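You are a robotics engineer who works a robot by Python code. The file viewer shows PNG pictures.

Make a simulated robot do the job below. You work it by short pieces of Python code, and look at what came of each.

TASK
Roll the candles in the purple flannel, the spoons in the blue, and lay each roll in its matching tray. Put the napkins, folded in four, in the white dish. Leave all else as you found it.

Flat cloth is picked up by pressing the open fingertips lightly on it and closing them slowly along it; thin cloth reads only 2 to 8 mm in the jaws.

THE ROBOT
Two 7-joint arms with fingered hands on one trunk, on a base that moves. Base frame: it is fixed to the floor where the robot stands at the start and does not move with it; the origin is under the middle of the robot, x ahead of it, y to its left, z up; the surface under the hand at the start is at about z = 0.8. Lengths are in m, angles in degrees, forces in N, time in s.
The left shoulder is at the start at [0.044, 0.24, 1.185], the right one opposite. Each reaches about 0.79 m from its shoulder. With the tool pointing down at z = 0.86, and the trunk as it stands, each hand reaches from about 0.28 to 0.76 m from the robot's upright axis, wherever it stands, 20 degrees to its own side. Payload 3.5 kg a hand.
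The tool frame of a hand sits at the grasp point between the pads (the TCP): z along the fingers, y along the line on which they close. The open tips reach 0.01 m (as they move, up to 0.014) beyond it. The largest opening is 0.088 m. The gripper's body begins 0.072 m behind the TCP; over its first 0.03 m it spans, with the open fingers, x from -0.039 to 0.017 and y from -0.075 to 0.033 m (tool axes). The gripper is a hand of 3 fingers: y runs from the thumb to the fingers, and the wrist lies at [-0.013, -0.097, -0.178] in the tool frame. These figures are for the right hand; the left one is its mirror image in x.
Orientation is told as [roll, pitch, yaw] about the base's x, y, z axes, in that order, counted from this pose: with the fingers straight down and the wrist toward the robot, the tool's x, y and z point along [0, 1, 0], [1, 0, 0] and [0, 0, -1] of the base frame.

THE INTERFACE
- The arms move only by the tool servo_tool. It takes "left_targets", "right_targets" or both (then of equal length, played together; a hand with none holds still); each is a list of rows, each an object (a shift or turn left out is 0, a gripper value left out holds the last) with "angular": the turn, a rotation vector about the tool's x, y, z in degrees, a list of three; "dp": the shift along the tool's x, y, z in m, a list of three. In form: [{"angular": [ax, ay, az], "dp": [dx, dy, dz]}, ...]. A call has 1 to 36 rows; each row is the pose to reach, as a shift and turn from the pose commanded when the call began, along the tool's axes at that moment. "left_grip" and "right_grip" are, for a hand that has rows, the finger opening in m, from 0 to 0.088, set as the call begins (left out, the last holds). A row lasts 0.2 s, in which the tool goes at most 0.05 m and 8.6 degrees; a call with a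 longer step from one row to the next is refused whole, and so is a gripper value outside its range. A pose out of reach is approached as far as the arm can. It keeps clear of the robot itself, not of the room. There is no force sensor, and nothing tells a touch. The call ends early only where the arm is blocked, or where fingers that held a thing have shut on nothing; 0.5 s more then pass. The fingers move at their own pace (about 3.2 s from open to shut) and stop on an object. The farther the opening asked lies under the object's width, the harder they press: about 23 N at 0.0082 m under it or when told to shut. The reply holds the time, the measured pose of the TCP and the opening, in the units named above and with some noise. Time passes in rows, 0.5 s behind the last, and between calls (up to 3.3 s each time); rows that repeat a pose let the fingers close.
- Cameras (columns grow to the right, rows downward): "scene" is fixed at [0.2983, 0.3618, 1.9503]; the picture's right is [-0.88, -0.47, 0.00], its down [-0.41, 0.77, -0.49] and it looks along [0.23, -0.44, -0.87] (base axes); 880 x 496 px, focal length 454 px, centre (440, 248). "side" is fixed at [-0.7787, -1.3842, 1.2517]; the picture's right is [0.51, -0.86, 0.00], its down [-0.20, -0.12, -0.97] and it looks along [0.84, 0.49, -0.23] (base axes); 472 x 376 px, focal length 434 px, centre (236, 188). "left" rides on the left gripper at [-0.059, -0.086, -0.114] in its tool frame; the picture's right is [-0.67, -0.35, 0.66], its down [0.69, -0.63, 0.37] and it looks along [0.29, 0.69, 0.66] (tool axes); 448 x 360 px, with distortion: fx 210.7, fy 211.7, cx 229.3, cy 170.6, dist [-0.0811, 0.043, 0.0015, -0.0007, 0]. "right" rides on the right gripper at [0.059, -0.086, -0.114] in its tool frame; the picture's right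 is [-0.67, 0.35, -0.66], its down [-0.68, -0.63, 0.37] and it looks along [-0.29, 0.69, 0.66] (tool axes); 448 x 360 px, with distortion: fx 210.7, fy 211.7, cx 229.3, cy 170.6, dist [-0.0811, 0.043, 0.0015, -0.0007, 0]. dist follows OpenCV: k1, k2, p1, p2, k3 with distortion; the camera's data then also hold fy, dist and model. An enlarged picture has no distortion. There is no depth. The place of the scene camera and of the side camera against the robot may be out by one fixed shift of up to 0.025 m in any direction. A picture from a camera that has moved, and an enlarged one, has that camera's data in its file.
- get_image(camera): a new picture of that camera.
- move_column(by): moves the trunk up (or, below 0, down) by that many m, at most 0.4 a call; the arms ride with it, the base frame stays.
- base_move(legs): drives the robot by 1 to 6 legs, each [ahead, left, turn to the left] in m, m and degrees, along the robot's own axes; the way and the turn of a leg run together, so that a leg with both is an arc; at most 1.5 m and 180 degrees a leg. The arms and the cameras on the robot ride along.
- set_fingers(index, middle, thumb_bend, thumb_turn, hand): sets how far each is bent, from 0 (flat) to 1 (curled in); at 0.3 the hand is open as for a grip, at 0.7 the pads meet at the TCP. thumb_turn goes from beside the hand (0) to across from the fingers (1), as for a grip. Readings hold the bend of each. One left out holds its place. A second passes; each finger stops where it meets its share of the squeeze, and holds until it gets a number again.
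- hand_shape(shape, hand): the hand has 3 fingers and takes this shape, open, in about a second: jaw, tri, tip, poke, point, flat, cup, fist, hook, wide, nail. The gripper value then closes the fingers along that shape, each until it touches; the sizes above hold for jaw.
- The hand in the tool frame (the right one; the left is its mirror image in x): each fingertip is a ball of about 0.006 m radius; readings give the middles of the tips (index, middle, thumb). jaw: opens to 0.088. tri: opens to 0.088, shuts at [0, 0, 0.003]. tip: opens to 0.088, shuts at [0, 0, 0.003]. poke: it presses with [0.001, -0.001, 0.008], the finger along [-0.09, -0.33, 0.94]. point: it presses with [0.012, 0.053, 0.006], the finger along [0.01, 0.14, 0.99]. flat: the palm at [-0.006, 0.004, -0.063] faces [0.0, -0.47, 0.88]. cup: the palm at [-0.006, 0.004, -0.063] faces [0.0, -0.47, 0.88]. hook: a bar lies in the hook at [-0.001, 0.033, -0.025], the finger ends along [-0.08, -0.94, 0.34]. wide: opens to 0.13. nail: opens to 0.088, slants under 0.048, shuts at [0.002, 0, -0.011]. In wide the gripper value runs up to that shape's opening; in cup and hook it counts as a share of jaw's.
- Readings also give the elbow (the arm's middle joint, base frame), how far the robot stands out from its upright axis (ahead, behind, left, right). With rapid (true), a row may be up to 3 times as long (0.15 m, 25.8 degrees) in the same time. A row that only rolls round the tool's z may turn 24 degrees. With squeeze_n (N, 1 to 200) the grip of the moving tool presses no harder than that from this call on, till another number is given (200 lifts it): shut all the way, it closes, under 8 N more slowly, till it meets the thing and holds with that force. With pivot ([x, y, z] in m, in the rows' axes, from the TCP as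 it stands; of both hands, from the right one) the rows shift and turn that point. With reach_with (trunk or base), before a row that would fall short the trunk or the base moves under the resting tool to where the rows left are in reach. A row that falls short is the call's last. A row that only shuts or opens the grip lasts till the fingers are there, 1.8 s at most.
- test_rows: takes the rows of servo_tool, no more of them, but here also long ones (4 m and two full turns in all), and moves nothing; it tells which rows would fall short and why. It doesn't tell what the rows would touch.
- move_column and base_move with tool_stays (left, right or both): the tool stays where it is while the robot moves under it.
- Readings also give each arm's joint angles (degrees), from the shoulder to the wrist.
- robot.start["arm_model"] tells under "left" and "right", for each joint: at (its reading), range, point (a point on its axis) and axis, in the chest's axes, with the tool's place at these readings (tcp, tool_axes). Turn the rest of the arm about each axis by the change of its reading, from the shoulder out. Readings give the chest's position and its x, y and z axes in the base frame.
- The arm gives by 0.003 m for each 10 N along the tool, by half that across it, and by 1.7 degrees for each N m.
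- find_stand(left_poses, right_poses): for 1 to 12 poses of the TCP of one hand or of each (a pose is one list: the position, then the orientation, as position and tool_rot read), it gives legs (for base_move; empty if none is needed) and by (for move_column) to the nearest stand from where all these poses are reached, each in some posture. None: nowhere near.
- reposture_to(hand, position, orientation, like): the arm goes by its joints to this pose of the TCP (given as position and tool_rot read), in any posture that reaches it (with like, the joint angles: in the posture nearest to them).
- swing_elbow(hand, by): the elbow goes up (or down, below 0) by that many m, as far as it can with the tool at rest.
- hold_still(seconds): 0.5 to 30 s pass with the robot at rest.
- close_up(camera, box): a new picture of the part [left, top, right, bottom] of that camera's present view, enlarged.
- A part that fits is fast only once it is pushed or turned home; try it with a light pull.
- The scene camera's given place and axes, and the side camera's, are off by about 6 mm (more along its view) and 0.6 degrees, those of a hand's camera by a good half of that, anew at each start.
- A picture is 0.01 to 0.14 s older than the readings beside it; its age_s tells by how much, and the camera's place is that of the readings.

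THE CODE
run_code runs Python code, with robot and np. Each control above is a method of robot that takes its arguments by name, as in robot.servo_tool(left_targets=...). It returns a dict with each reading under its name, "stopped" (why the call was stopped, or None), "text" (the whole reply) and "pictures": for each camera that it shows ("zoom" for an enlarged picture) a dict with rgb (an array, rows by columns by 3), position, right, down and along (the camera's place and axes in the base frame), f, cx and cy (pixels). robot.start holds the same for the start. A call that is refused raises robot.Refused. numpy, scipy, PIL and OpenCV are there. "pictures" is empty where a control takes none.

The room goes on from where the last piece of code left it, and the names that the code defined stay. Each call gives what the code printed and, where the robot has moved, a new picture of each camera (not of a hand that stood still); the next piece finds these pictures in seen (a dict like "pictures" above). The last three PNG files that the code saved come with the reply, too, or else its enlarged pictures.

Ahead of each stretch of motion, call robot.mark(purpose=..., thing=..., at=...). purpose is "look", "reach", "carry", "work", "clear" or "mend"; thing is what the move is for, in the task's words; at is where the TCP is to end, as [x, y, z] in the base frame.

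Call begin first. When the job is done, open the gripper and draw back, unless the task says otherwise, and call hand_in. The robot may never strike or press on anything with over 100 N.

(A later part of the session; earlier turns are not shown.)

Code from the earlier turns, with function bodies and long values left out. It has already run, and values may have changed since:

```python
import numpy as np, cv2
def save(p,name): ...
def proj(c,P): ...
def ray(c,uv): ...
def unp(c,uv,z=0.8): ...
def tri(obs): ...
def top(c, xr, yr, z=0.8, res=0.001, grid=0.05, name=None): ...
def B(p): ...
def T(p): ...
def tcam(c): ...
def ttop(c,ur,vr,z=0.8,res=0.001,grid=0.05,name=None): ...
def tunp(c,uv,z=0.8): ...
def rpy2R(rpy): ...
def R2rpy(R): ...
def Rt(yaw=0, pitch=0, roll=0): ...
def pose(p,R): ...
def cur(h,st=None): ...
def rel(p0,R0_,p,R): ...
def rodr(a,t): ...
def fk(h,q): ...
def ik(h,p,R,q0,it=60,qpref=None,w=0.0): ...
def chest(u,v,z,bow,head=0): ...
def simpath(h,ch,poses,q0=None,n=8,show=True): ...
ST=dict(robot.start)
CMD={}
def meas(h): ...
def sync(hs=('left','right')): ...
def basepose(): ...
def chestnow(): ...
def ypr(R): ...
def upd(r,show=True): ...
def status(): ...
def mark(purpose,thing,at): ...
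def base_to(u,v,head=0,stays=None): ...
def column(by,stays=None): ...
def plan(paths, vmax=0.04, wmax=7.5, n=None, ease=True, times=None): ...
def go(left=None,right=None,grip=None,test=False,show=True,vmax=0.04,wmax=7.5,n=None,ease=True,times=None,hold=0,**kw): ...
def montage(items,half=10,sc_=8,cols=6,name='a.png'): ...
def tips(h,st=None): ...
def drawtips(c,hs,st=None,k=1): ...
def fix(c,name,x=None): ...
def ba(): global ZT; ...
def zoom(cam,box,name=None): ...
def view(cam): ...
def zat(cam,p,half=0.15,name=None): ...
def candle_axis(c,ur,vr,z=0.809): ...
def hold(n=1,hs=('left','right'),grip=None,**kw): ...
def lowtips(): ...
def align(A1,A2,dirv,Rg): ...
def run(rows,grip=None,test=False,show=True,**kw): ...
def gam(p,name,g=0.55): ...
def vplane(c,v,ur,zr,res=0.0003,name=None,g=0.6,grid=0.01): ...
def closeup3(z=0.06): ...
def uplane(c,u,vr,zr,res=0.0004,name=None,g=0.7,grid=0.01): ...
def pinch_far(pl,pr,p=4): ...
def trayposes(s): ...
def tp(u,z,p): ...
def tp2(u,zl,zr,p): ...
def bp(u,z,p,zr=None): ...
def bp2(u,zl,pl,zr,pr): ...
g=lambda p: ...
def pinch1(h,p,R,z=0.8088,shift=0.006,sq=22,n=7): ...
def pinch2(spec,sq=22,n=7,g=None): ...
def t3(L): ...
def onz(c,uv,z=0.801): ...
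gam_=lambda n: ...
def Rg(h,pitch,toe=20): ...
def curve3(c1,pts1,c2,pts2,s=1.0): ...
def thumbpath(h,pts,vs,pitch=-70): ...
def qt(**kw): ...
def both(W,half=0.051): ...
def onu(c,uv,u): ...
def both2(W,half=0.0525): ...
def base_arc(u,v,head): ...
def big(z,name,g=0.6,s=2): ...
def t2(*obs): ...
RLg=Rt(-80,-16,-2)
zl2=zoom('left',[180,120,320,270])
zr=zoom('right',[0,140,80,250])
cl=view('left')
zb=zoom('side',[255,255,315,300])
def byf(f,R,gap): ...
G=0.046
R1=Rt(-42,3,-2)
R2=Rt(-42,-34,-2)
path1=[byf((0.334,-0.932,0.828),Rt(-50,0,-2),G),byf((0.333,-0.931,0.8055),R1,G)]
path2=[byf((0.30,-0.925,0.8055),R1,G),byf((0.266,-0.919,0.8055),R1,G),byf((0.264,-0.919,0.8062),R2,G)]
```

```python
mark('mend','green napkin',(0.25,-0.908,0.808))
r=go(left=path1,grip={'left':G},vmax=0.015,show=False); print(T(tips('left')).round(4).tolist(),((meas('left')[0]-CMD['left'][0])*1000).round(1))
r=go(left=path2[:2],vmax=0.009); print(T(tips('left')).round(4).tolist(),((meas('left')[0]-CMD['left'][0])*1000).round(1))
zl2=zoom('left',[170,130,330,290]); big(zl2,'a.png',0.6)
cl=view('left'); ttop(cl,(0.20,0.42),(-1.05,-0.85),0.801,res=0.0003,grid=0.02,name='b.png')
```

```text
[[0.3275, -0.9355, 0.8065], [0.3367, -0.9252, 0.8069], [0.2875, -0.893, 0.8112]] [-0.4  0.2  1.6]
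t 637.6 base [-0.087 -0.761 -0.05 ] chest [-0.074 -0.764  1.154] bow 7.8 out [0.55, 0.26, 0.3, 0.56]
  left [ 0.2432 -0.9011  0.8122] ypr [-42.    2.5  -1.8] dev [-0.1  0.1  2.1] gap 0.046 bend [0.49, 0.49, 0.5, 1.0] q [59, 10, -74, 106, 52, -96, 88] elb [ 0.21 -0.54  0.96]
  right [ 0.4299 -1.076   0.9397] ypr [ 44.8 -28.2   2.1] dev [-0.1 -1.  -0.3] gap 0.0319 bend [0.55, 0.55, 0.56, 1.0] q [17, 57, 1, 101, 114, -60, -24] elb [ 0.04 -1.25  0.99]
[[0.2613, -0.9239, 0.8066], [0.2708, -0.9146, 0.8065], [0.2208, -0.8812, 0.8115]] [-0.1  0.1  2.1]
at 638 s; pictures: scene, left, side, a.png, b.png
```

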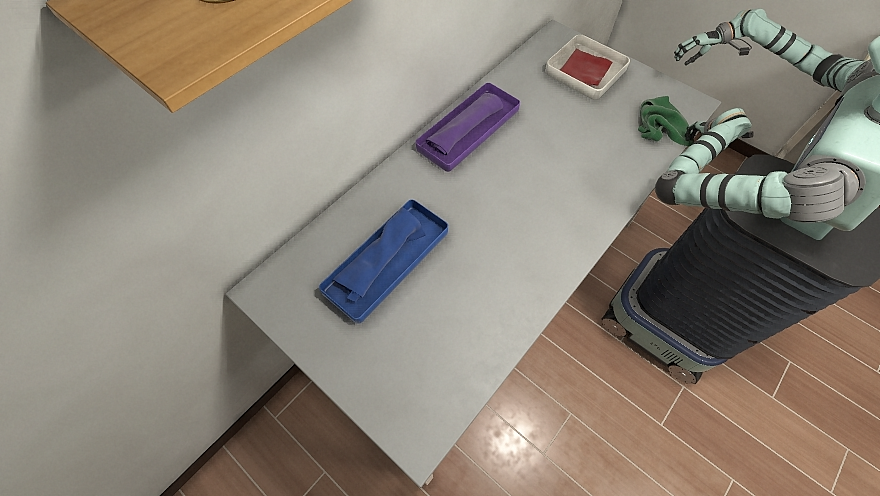

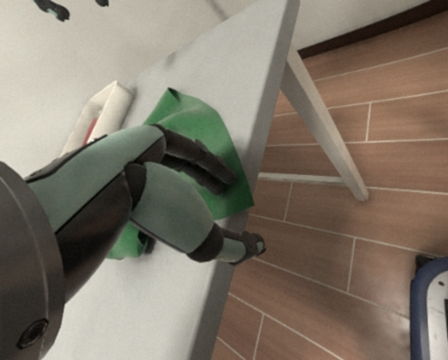

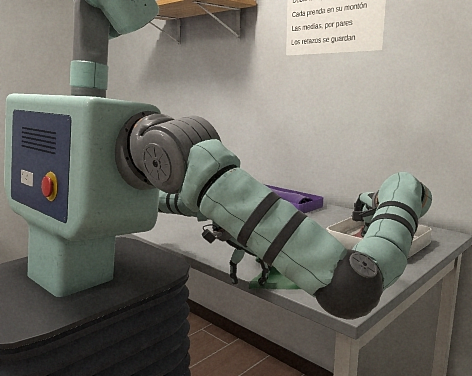

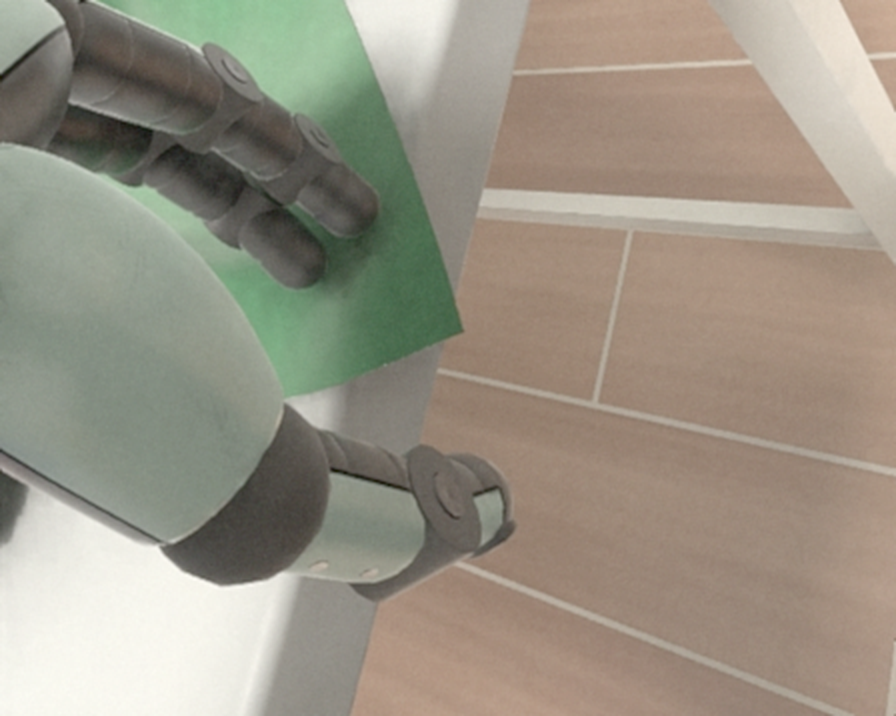

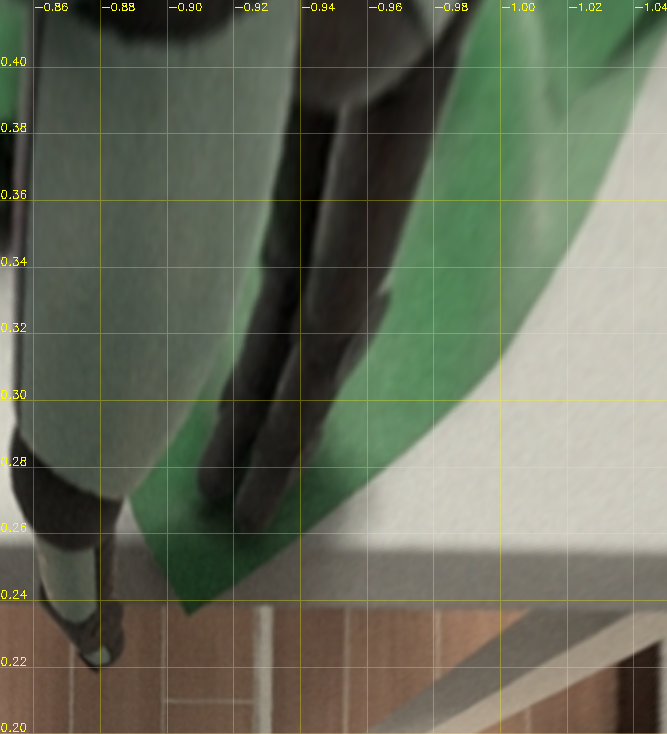

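```python
R2=Rt(-34,-40,-2)
F=(0.2615,-0.9185,0.8066)
pa=[byf((0.263,-0.919,0.8058),Rt(-39,-15,-2),G),byf(F,R2,G)]
pb=[byf(F,R2,0.016)]
s=qt(left=pa+pb,vmax=0.02); print(s)
if 'every' in s:
    r=go(left=pa,vmax=0.02,show=False); print(T(tips('left')).round(4).tolist(),((meas('left')[0]-CMD['left'][0])*1000).round(1))
    r=go(left=pb,n=6,ease=False,grip={'left':0.016}); print(T(tips('left')).round(4).tolist(),((meas('left')[0]-CMD['left'][0])*1000).round(1))
    zl2=zoom('left',[190,150,310,270]); big(zl2,'a.png',0.6)
```

```text
every row is in reach
[[0.2577, -0.9239, 0.8059], [0.2657, -0.9134, 0.8065], [0.2218, -0.8938, 0.77]] [-0.6  0.7  0.4]
t 641.4 base [-0.087 -0.761 -0.05 ] chest [-0.074 -0.764  1.154] bow 7.8 out [0.55, 0.26, 0.32, 0.56]
  left [ 0.2492 -0.913   0.8009] ypr [-34.2 -39.8  -2. ] dev [-0.7 -0.1  0.9] gap 0.0149 bend [0.7, 0.66, 0.81, 1.0] q [44, 13, -90, 105, -19, -80, 111] elb [ 0.15 -0.51  0.91]
  right [ 0.43   -1.0762  0.9398] ypr [ 44.8 -28.2   2.1] dev [ 0.  -1.2 -0.2] gap 0.0319 bend [0.55, 0.55, 0.56, 1.0] q [17, 57, 1, 101, 114, -60, -25] elb [ 0.04 -1.25  0.99]
[[0.2535, -0.9217, 0.8051], [0.2628, -0.9123, 0.8068], [0.2462, -0.9124, 0.802]] [-0.7 -0.1  0.9]
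at 642 s; pictures: scene, left, side, a.png
```

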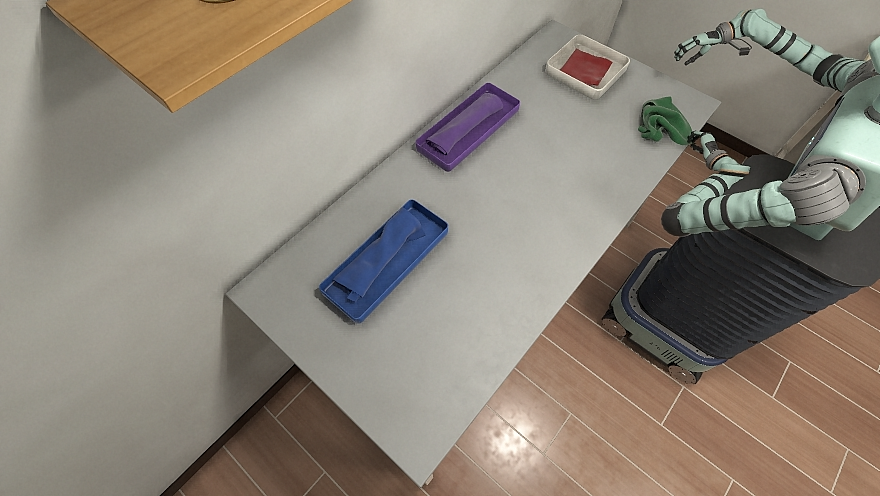

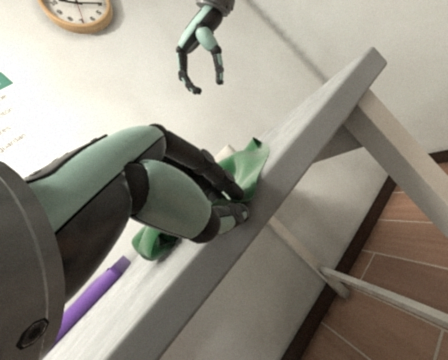

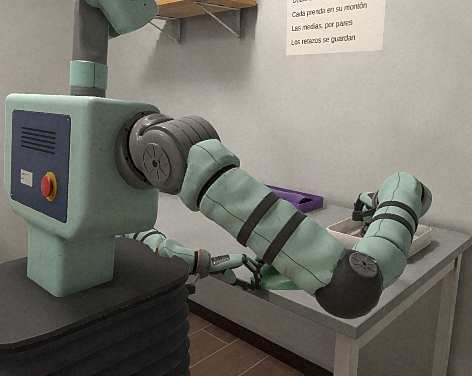

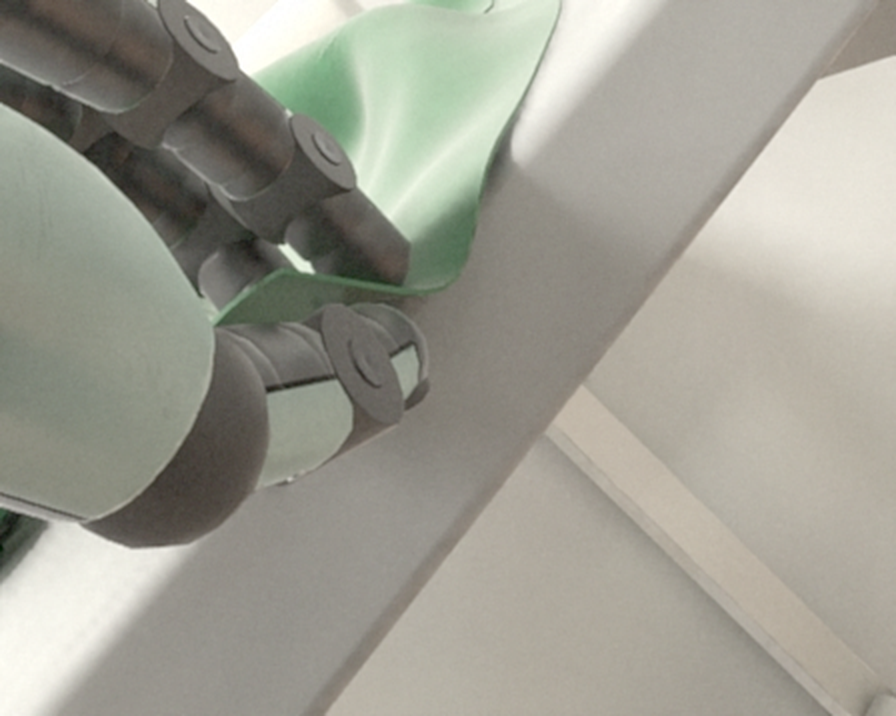

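```python
p,R=CMD['left']
r=go(left=[(p+[0.001,-0.001,0.005],R)],n=4,ease=False,grip={'left':0.0},squeeze_n=18,show=False); print(T(tips('left')).round(4).tolist(),((meas('left')[0]-CMD['left'][0])*1000).round(1),ST['left_bend'])
zs=zat('scene',(0.40,-0.96,0.83),0.12); big(zs,'b.png',0.6,1)
zr=zoom('right',[0,130,170,300]); big(zr,'c.png',0.6)
zl2=zoom('left',[190,150,310,270]); big(zl2,'a.png',0.6,1)
```

```text
[[0.2496, -0.9217, 0.8042], [0.2602, -0.9105, 0.8069], [0.2501, -0.9127, 0.8021]] [-1.4  0.6  0.1] [0.7, 0.69, 0.7, 1.0]
at 644 s; pictures: scene, left, side, b.png, c.png, a.png
```

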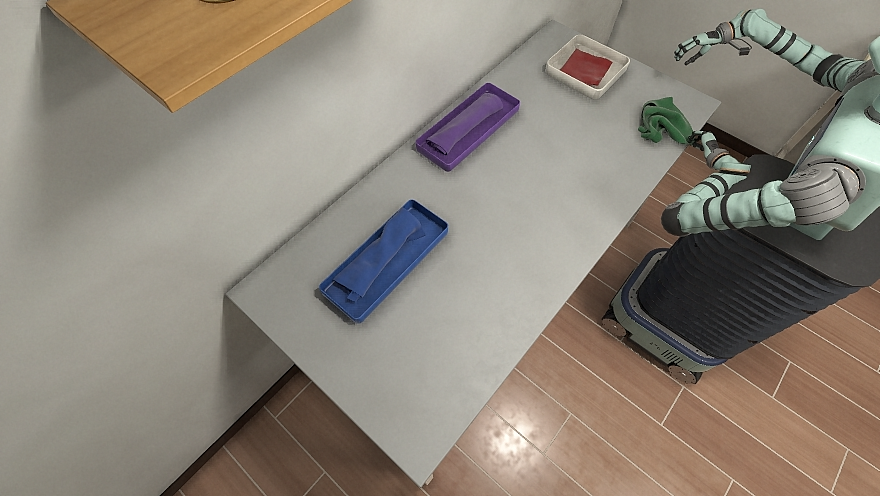

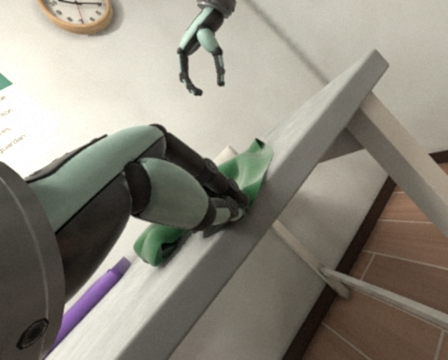

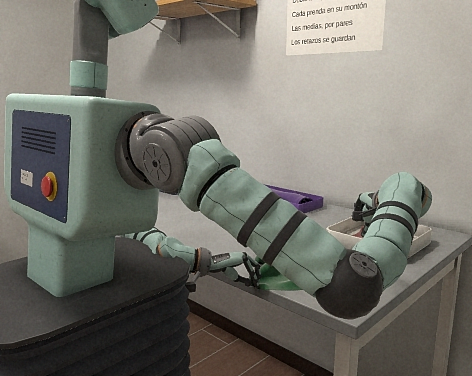

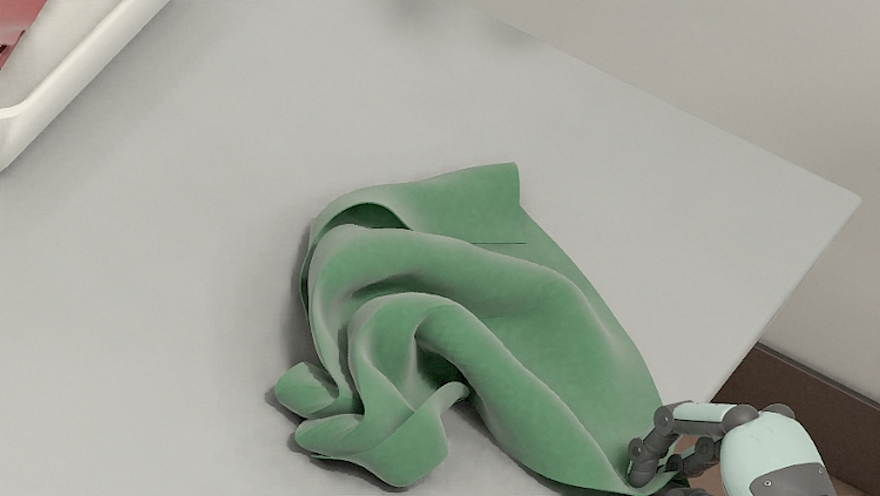

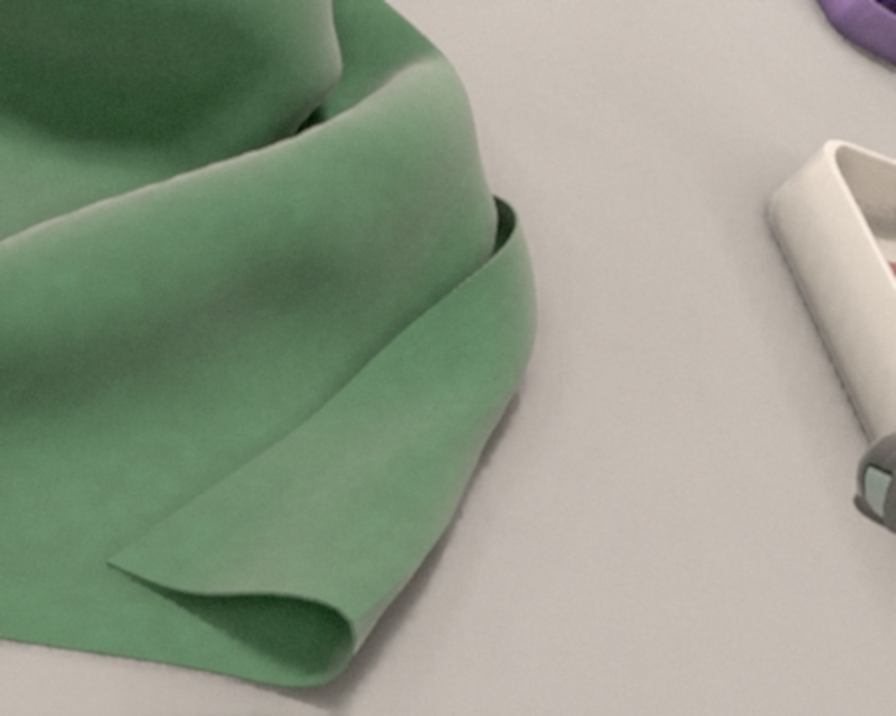

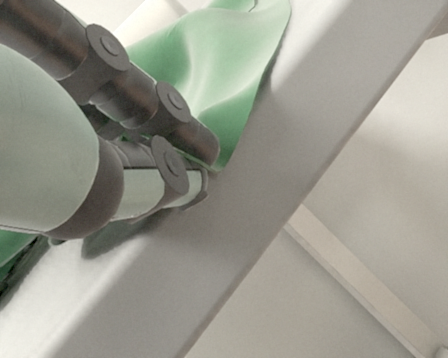

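```python
def t3(*obs):
    r_=tri([(c,np.array(p)/s) for c,p,s in obs]); return T(r_[0]).round(4).tolist(),np.round(r_[1],4).tolist()
print('C4',t3((zs,(526,243),1),(zr,(108,563),2)))
print('loop',t3((zs,(516,163),1),(zr,(355,635),2)))
print('far loop',t3((zs,(370,203),1),(zr,(500,245),2)))
zs3=zat('scene',(0.41,-1.03,0.81),0.05); big(zs3,'b.png',0.6,1)
ttop(zr,(0.32,0.52),(-1.10,-0.92),0.808,res=0.0003,grid=0.01,name='a.png')
for x in curve3(zs,[(525,235),(521,215),(519,200),(520,185),(517,168)],zr,[(108,563),(160,584),(215,595),(280,593),(330,603),(352,625),(352,660),(320,686),(260,680)],1) if False else []: print(x)
import itertools
def curve4(c1,pts1,s1,c2,pts2,s2):
    from scipy.interpolate import interp1d
    P2=np.array(pts2,float)/s2; Q=interp1d(np.arange(len(P2)),P2,axis=0)(np.linspace(0,len(P2)-1,200))
    for p in np.array(pts1,float)/s1:
        b=min((tri([(c1,p),(c2,q)]) for q in Q),key=lambda r:r[1][0]); print(T(b[0]).round(4),round(float(b[1][0]),4))
curve4(zr,[(160,584),(215,595),(280,593),(330,603)],2,zs,[(526,243),(521,215),(519,200),(520,185),(517,163)],1)
```

```text
C4 ([0.3719, -1.025, 0.8007], [0.0021, 0.0021])
loop ([0.3995, -1.0531, 0.8167], [0.0013, 0.0013])
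far loop ([0.439, -0.9627, 0.8303], [0.0017, 0.0017])
[ 0.3768 -1.0303  0.8007] 0.0
[ 0.3829 -1.0357  0.8045] 0.0
[ 0.3898 -1.0404  0.8113] 0.0
[ 0.395  -1.046   0.8162] 0.0
at 644 s; pictures: b.png, a.png
```

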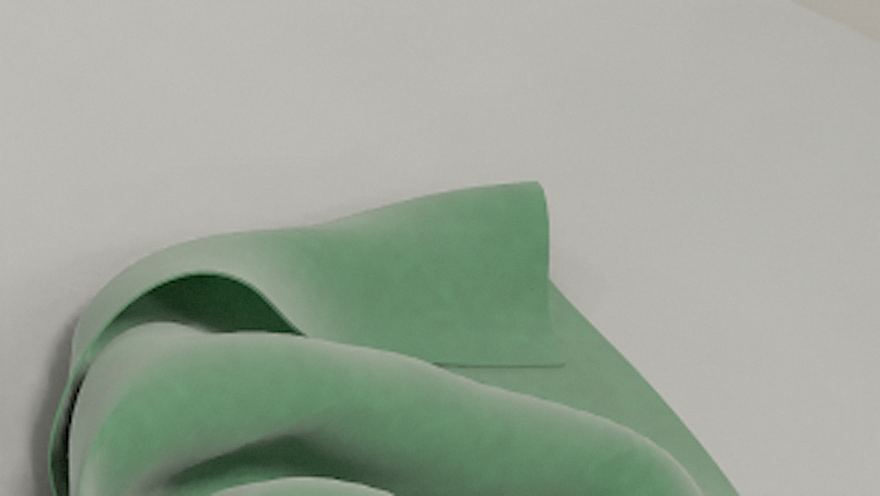

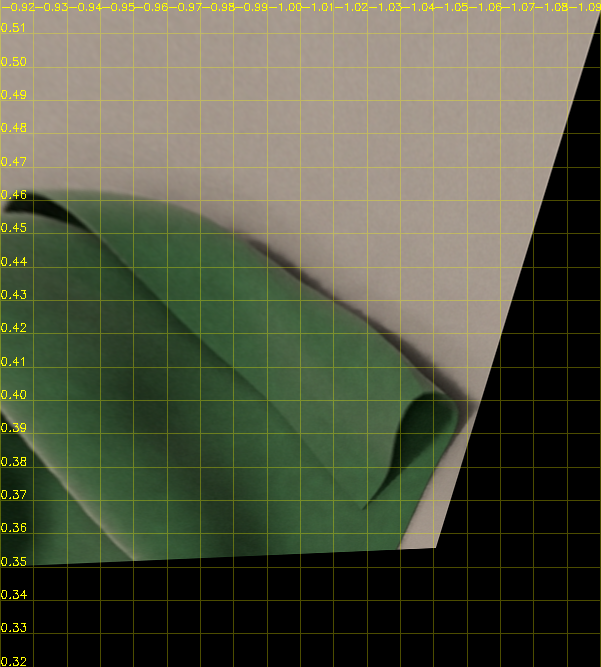

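```python
def byt(t,R,gap):
    return (np.array(t,float)-R@np.array([0.0,-(gap/2+0.007),0.0015]),R)
RRg=Rt(48,-40,2); G=0.032
mark('reach','green napkin',(0.405,-1.025,0.826))
pr=[byt((0.385,-1.08,0.86),Rt(47,-36,2),G),byt((0.381,-1.063,0.8125),RRg,G)]
simpath('right',chestnow(),pr,ST['right_joint angles'])
s=qt(right=pr+[byt((0.405,-1.036,0.81),RRg,G)],vmax=0.025); print(s)
if 'every' in s:
    r=go(right=pr,vmax=0.025); print(T(tips('right')).round(4).tolist())
    zr=zoom('right',[130,160,280,300]); big(zr,'a.png',0.6)
    zs3=zat('scene',(0.40,-1.04,0.81),0.06); big(zs3,'b.png',0.6,1)
```

```text
right [ 0.397 -1.067  0.875] q [  7.  44.   6.  99. 120. -60. -44.] err 0.000 0.0 worst 0.000 elbow [ 0.   -1.22  0.93] wrist [ 0.29 -1.21  0.96]
right [ 0.392 -1.051  0.828] q [  6.  36.   6.  93. 123. -62. -56.] err 0.000 0.0 worst 0.000 elbow [-0.01 -1.18  0.91] wrist [ 0.28 -1.2   0.9 ]
every row is in reach
t 645.4 base [-0.087 -0.761 -0.05 ] chest [-0.074 -0.763  1.154] bow 7.7 out [0.51, 0.26, 0.32, 0.5]
  left [ 0.2495 -0.913   0.8053] ypr [-34.4 -39.8  -1.8] dev [-1.4  1.   0.3] gap 0.0 bend [0.7, 0.7, 0.7, 1.0] q [44, 13, -90, 105, -19, -81, 110] elb [ 0.16 -0.51  0.91]
  right [ 0.3919 -1.0511  0.8279] ypr [ 48.1 -40.    2.1] dev [-0.3 -0.4 -0.5] gap 0.0319 bend [0.55, 0.55, 0.56, 1.0] q [6, 36, 6, 93, 124, -62, -57] elb [-0.01 -1.18  0.91]
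[[0.4011, -1.0329, 0.8406], [0.4119, -1.0419, 0.8394], [0.381, -1.0622, 0.8111]]
at 645 s; pictures: scene, right, side, a.png, b.png
```

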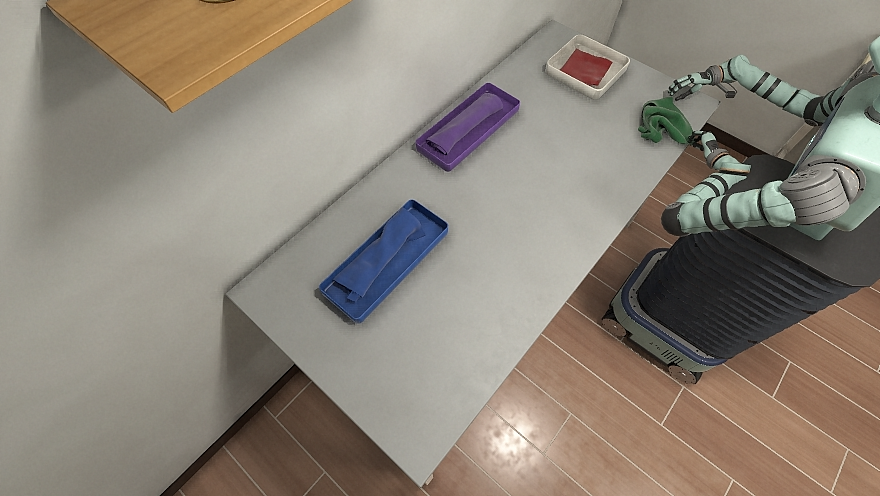

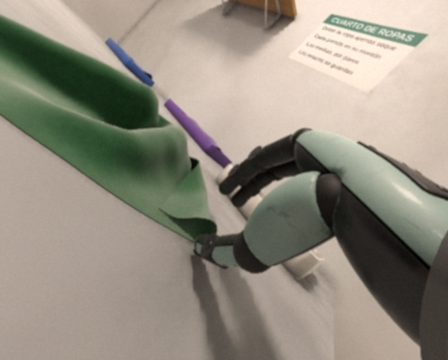

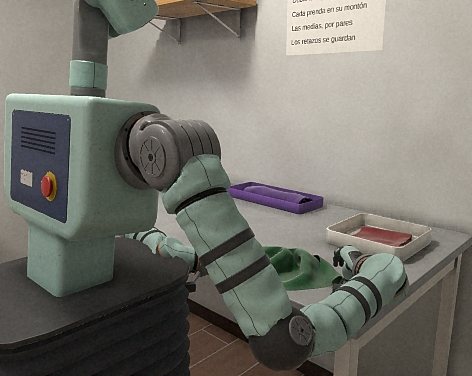

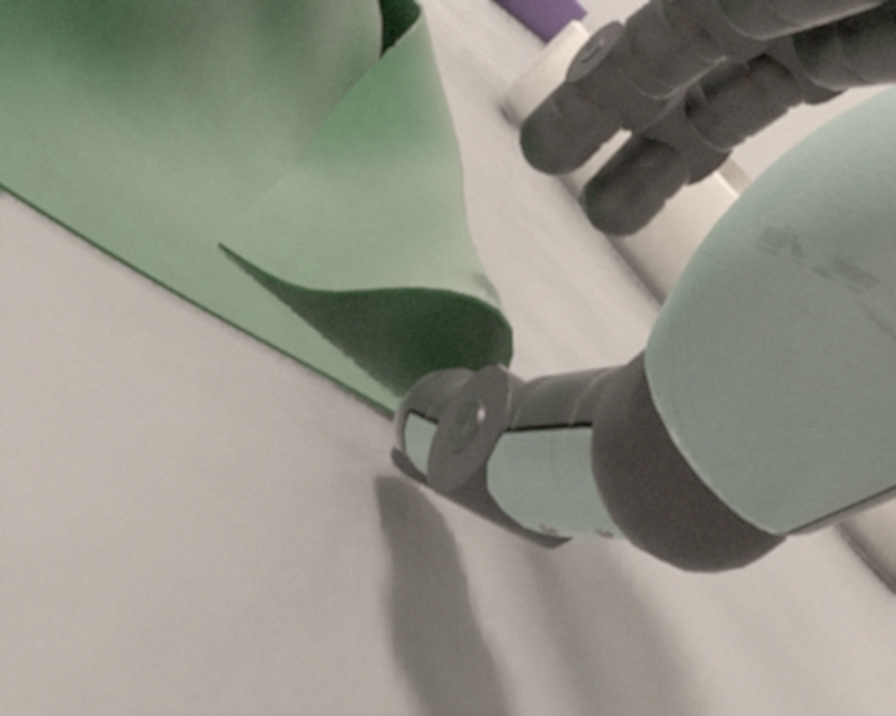

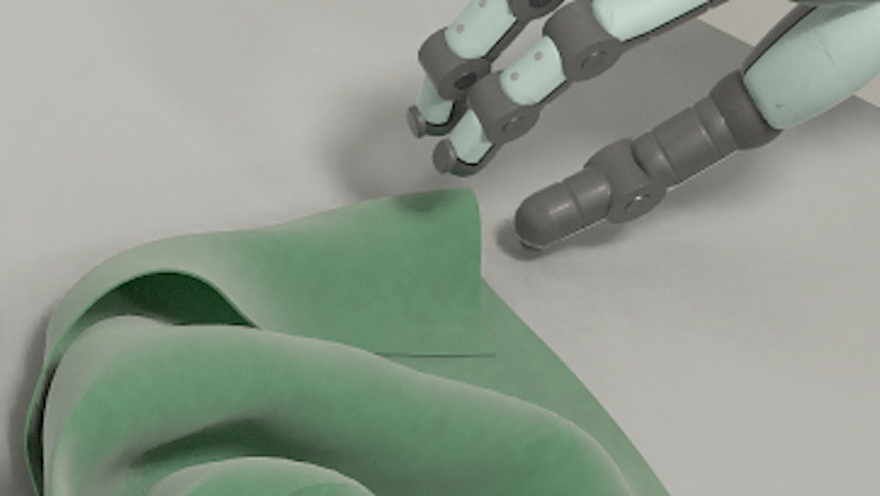

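```python
pr=[byt((0.393,-1.048,0.8118),RRg,G),byt((0.402,-1.036,0.8125),RRg,G),byt((0.400,-1.030,0.822),RRg,G)]
r=go(right=pr,vmax=0.009); print(T(tips('right')).round(4).tolist())
zr=zoom('right',[130,160,280,300]); big(zr,'a.png',0.6)
zs3=zat('scene',(0.40,-1.04,0.81),0.06); big(zs3,'b.png',0.6,1)
```

```text
t 647.2 base [-0.087 -0.761 -0.05 ] chest [-0.074 -0.763  1.154] bow 7.7 out [0.53, 0.26, 0.32, 0.48]
  left [ 0.2495 -0.913   0.8053] ypr [-34.4 -39.8  -1.8] dev [-1.4  1.   0.3] gap 0.0 bend [0.7, 0.7, 0.7, 1.0] q [44, 13, -90, 105, -19, -81, 110] elb [ 0.15 -0.51  0.91]
  right [ 0.4108 -1.0182  0.8381] ypr [ 48.  -39.9   2. ] dev [-0.3 -0.6  0.2] gap 0.0319 bend [0.55, 0.55, 0.56, 1.0] q [10, 35, 2, 95, 117, -58, -52] elb [ 0.01 -1.17  0.9 ]
[[0.4201, -1.0, 0.8508], [0.4309, -1.009, 0.8496], [0.3999, -1.0293, 0.8213]]
at 647 s; pictures: scene, right, side, a.png, b.png
```

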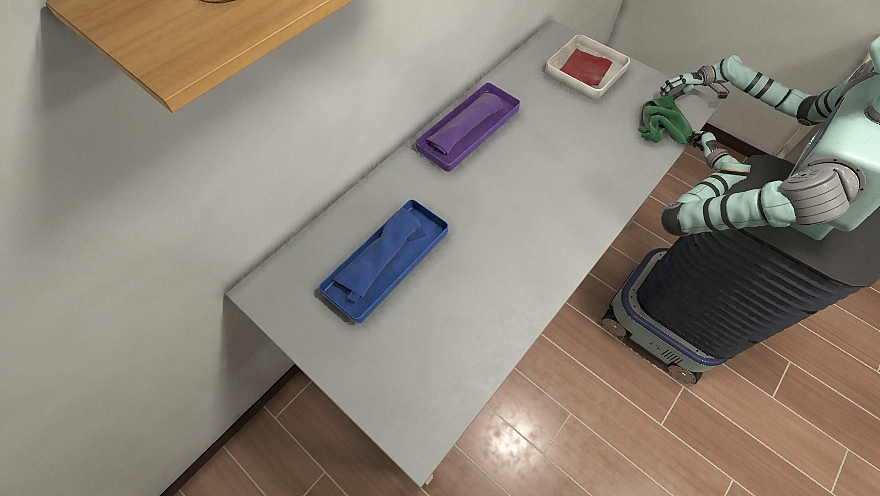

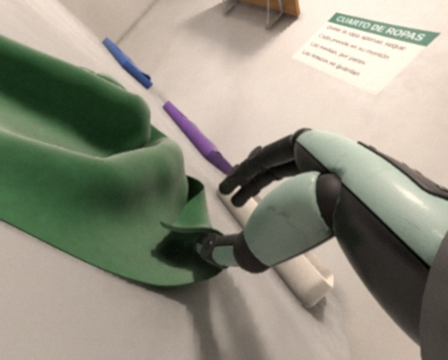

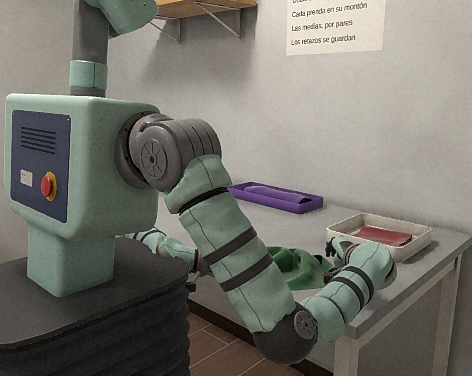

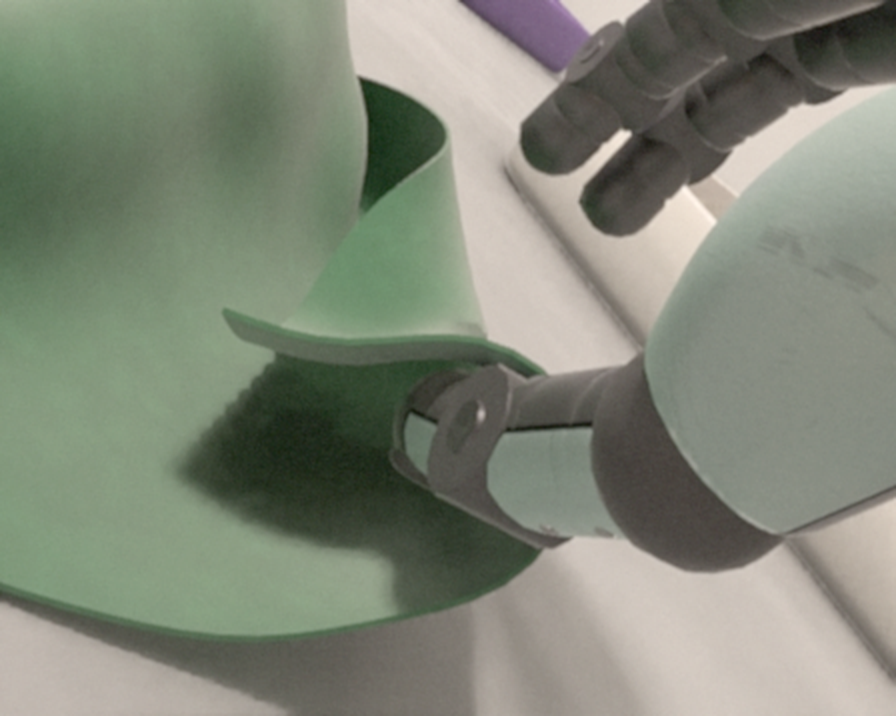

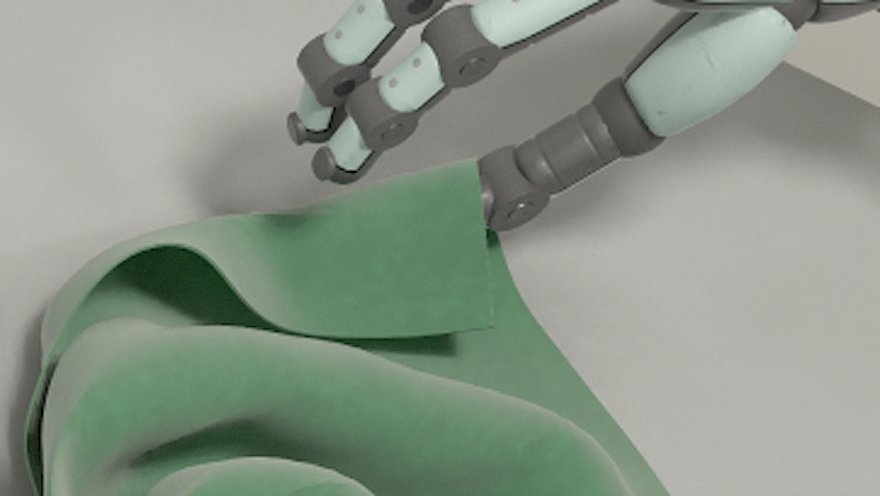

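```python
r=go(right=[((0.3975,-1.0215,0.829),RRg)],n=6,ease=False,grip={'right':0.0},squeeze_n=18); print(T(tips('right')).round(4).tolist())
zr=zoom('right',[130,160,280,300]); big(zr,'a.png',0.6,1)
zs3=zat('scene',(0.40,-1.04,0.81),0.06); big(zs3,'b.png',0.6,1)
v0=-0.76
pl=[((0.265,-0.89,0.86),Rt(-42,-30,-2)),((0.285,-0.83,0.97),Rt(-58,-15,-1)),((0.285,v0+0.025,1.14),Rt(-75,-3,0))]
pr=[((0.43,-1.0,0.885),Rt(48,-32,2)),((0.475,-0.90,0.99),Rt(52,-20,1)),((0.51,v0+0.025,1.14),Rt(55,-10,0))]
simpath('left',chestnow(),pl,ST['left_joint angles']); simpath('right',chestnow(),pr,ST['right_joint angles'])
print(qt(left=pl,right=pr,vmax=0.035))
```

```text
t 648.8 base [-0.087 -0.761 -0.05 ] chest [-0.074 -0.763  1.154] bow 7.7 out [0.51, 0.26, 0.32, 0.48]
  left [ 0.2495 -0.913   0.8053] ypr [-34.4 -39.8  -1.8] dev [-1.4  1.   0.3] gap 0.0 bend [0.7, 0.7, 0.7, 1.0] q [44, 13, -90, 105, -19, -81, 110] elb [ 0.15 -0.51  0.91]
  right [ 0.3978 -1.0223  0.8288] ypr [ 48.1 -39.9   2.1] dev [ 0.3 -0.8 -0.2] gap 0.0 bend [0.67, 0.7, 0.33, 1.0] q [7, 35, 3, 96, 118, -58, -54] elb [-0.   -1.17  0.9 ]
[[0.399, -1.0136, 0.8301], [0.4091, -1.0249, 0.8264], [0.3969, -1.0231, 0.8227]]
left [ 0.265 -0.89   0.86 ] q [ 55.  22. -83. 119.   8. -79.  97.] err 0.000 0.0 worst 0.000 elbow [ 0.21 -0.48  0.96] wrist [ 0.15 -0.76  0.97]
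left [ 0.285 -0.83   0.97 ] q [ 81.  42. -74. 130.  56. -65.  77.] err 0.000 0.0 worst 0.000 elbow [ 0.26 -0.42  1.12] wrist [ 0.22 -0.7   1.12]
left [ 0.285 -0.735  1.14 ] q [106.  66. -65. 123. 127. -66.  27.] err 0.000 0.0 worst 0.000 elbow [ 0.21 -0.35  1.27] wrist [ 0.27 -0.63  1.31]
right [ 0.43  -1.     0.885] q [ 17.  44.  -5. 101. 104. -55. -30.] err 0.000 0.0 worst 0.000 elbow [ 0.05 -1.21  0.94] wrist [ 0.33 -1.14  0.98]
right [ 0.475 -0.9    0.99 ] q [ 48.  48. -23. 101.  93. -69.   8.] err 0.000 0.0 worst 0.000 elbow [ 0.18 -1.19  1.02] wrist [ 0.39 -1.03  1.12]
right [ 0.51  -0.735  1.14 ] q [ 89.  30. -38.  74.  99. -88.  27.] err 0.000 0.0 worst 0.000 elbow [ 0.29 -1.04  1.16] wrist [ 0.45 -0.85  1.3 ]
every row is in reach
at 650 s; pictures: scene, right, side, a.png, b.png
```

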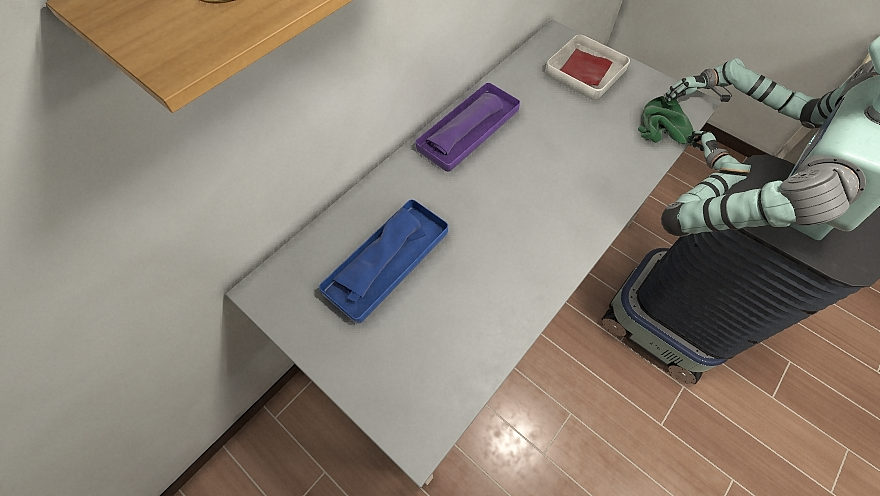

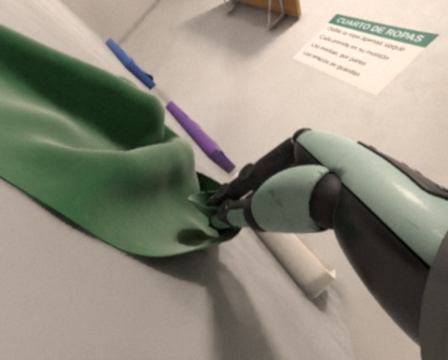

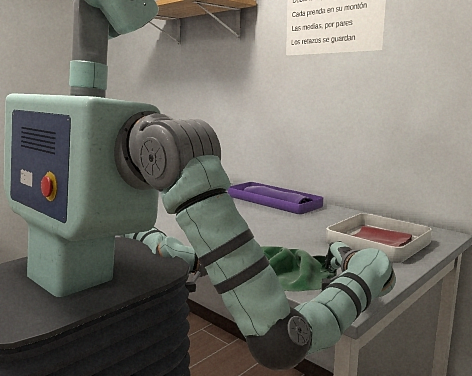

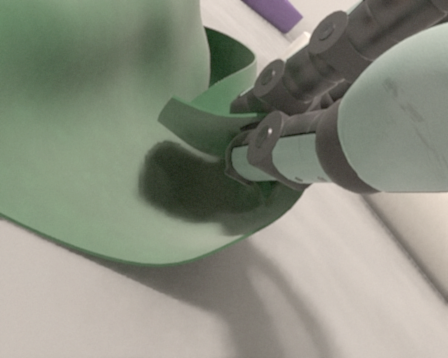

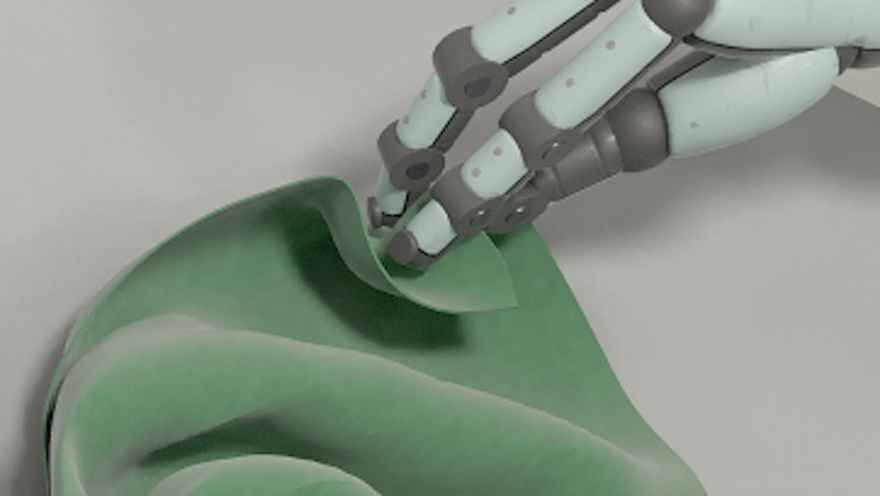

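```python
def qa(ax,deg):
    ax=np.array(ax,float); ax/=np.linalg.norm(ax); a=np.radians(deg)/2; return np.r_[np.cos(a),np.sin(a)*ax]
def qm(a,b): return np.r_[a[0]*b[0]-a[1:]@b[1:],a[0]*b[1:]+b[0]*a[1:]+np.cross(a[1:],b[1:])]
def qc(a): return np.r_[a[0],-a[1:]]
def dr(d): return np.array([np.cos(np.radians(d)),np.sin(np.radians(d)),0])
Zx=[0,0,1]
# sheet: top edge C1->C4 has direction -52 deg, interior toward +38 deg; hang it by turning interior down
def down(d,deg): return qa(np.cross(Zx,dr(d)),deg)   # tips direction d downward
S_hang=down(38,90)
K_r=qm(down(48,90),qa(dr(57),-180))      # flap folded over, then pinched and hand upright at yaw 48
K_l=down(-34,90)
for nm,rot in (('CW',-128),('CCW',232),('none',52)):
    S=qm(qa(Zx,rot),S_hang)
    for hn,K,dy in (('right',K_r,75-48),('left',K_l,-55+34)):
        q=qm(qc(S),qm(qa(Zx,dy),K)); print(nm,hn,'twist %.0f'%(2*np.degrees(np.arccos(np.clip(q[0],-1,1)))))
```

```text
CW right twist 328
CW left twist 79
CCW right twist 32
CCW left twist 281
none right twist 165
none left twist 152
at 650 s; pictures: none, as the robot has not moved
```

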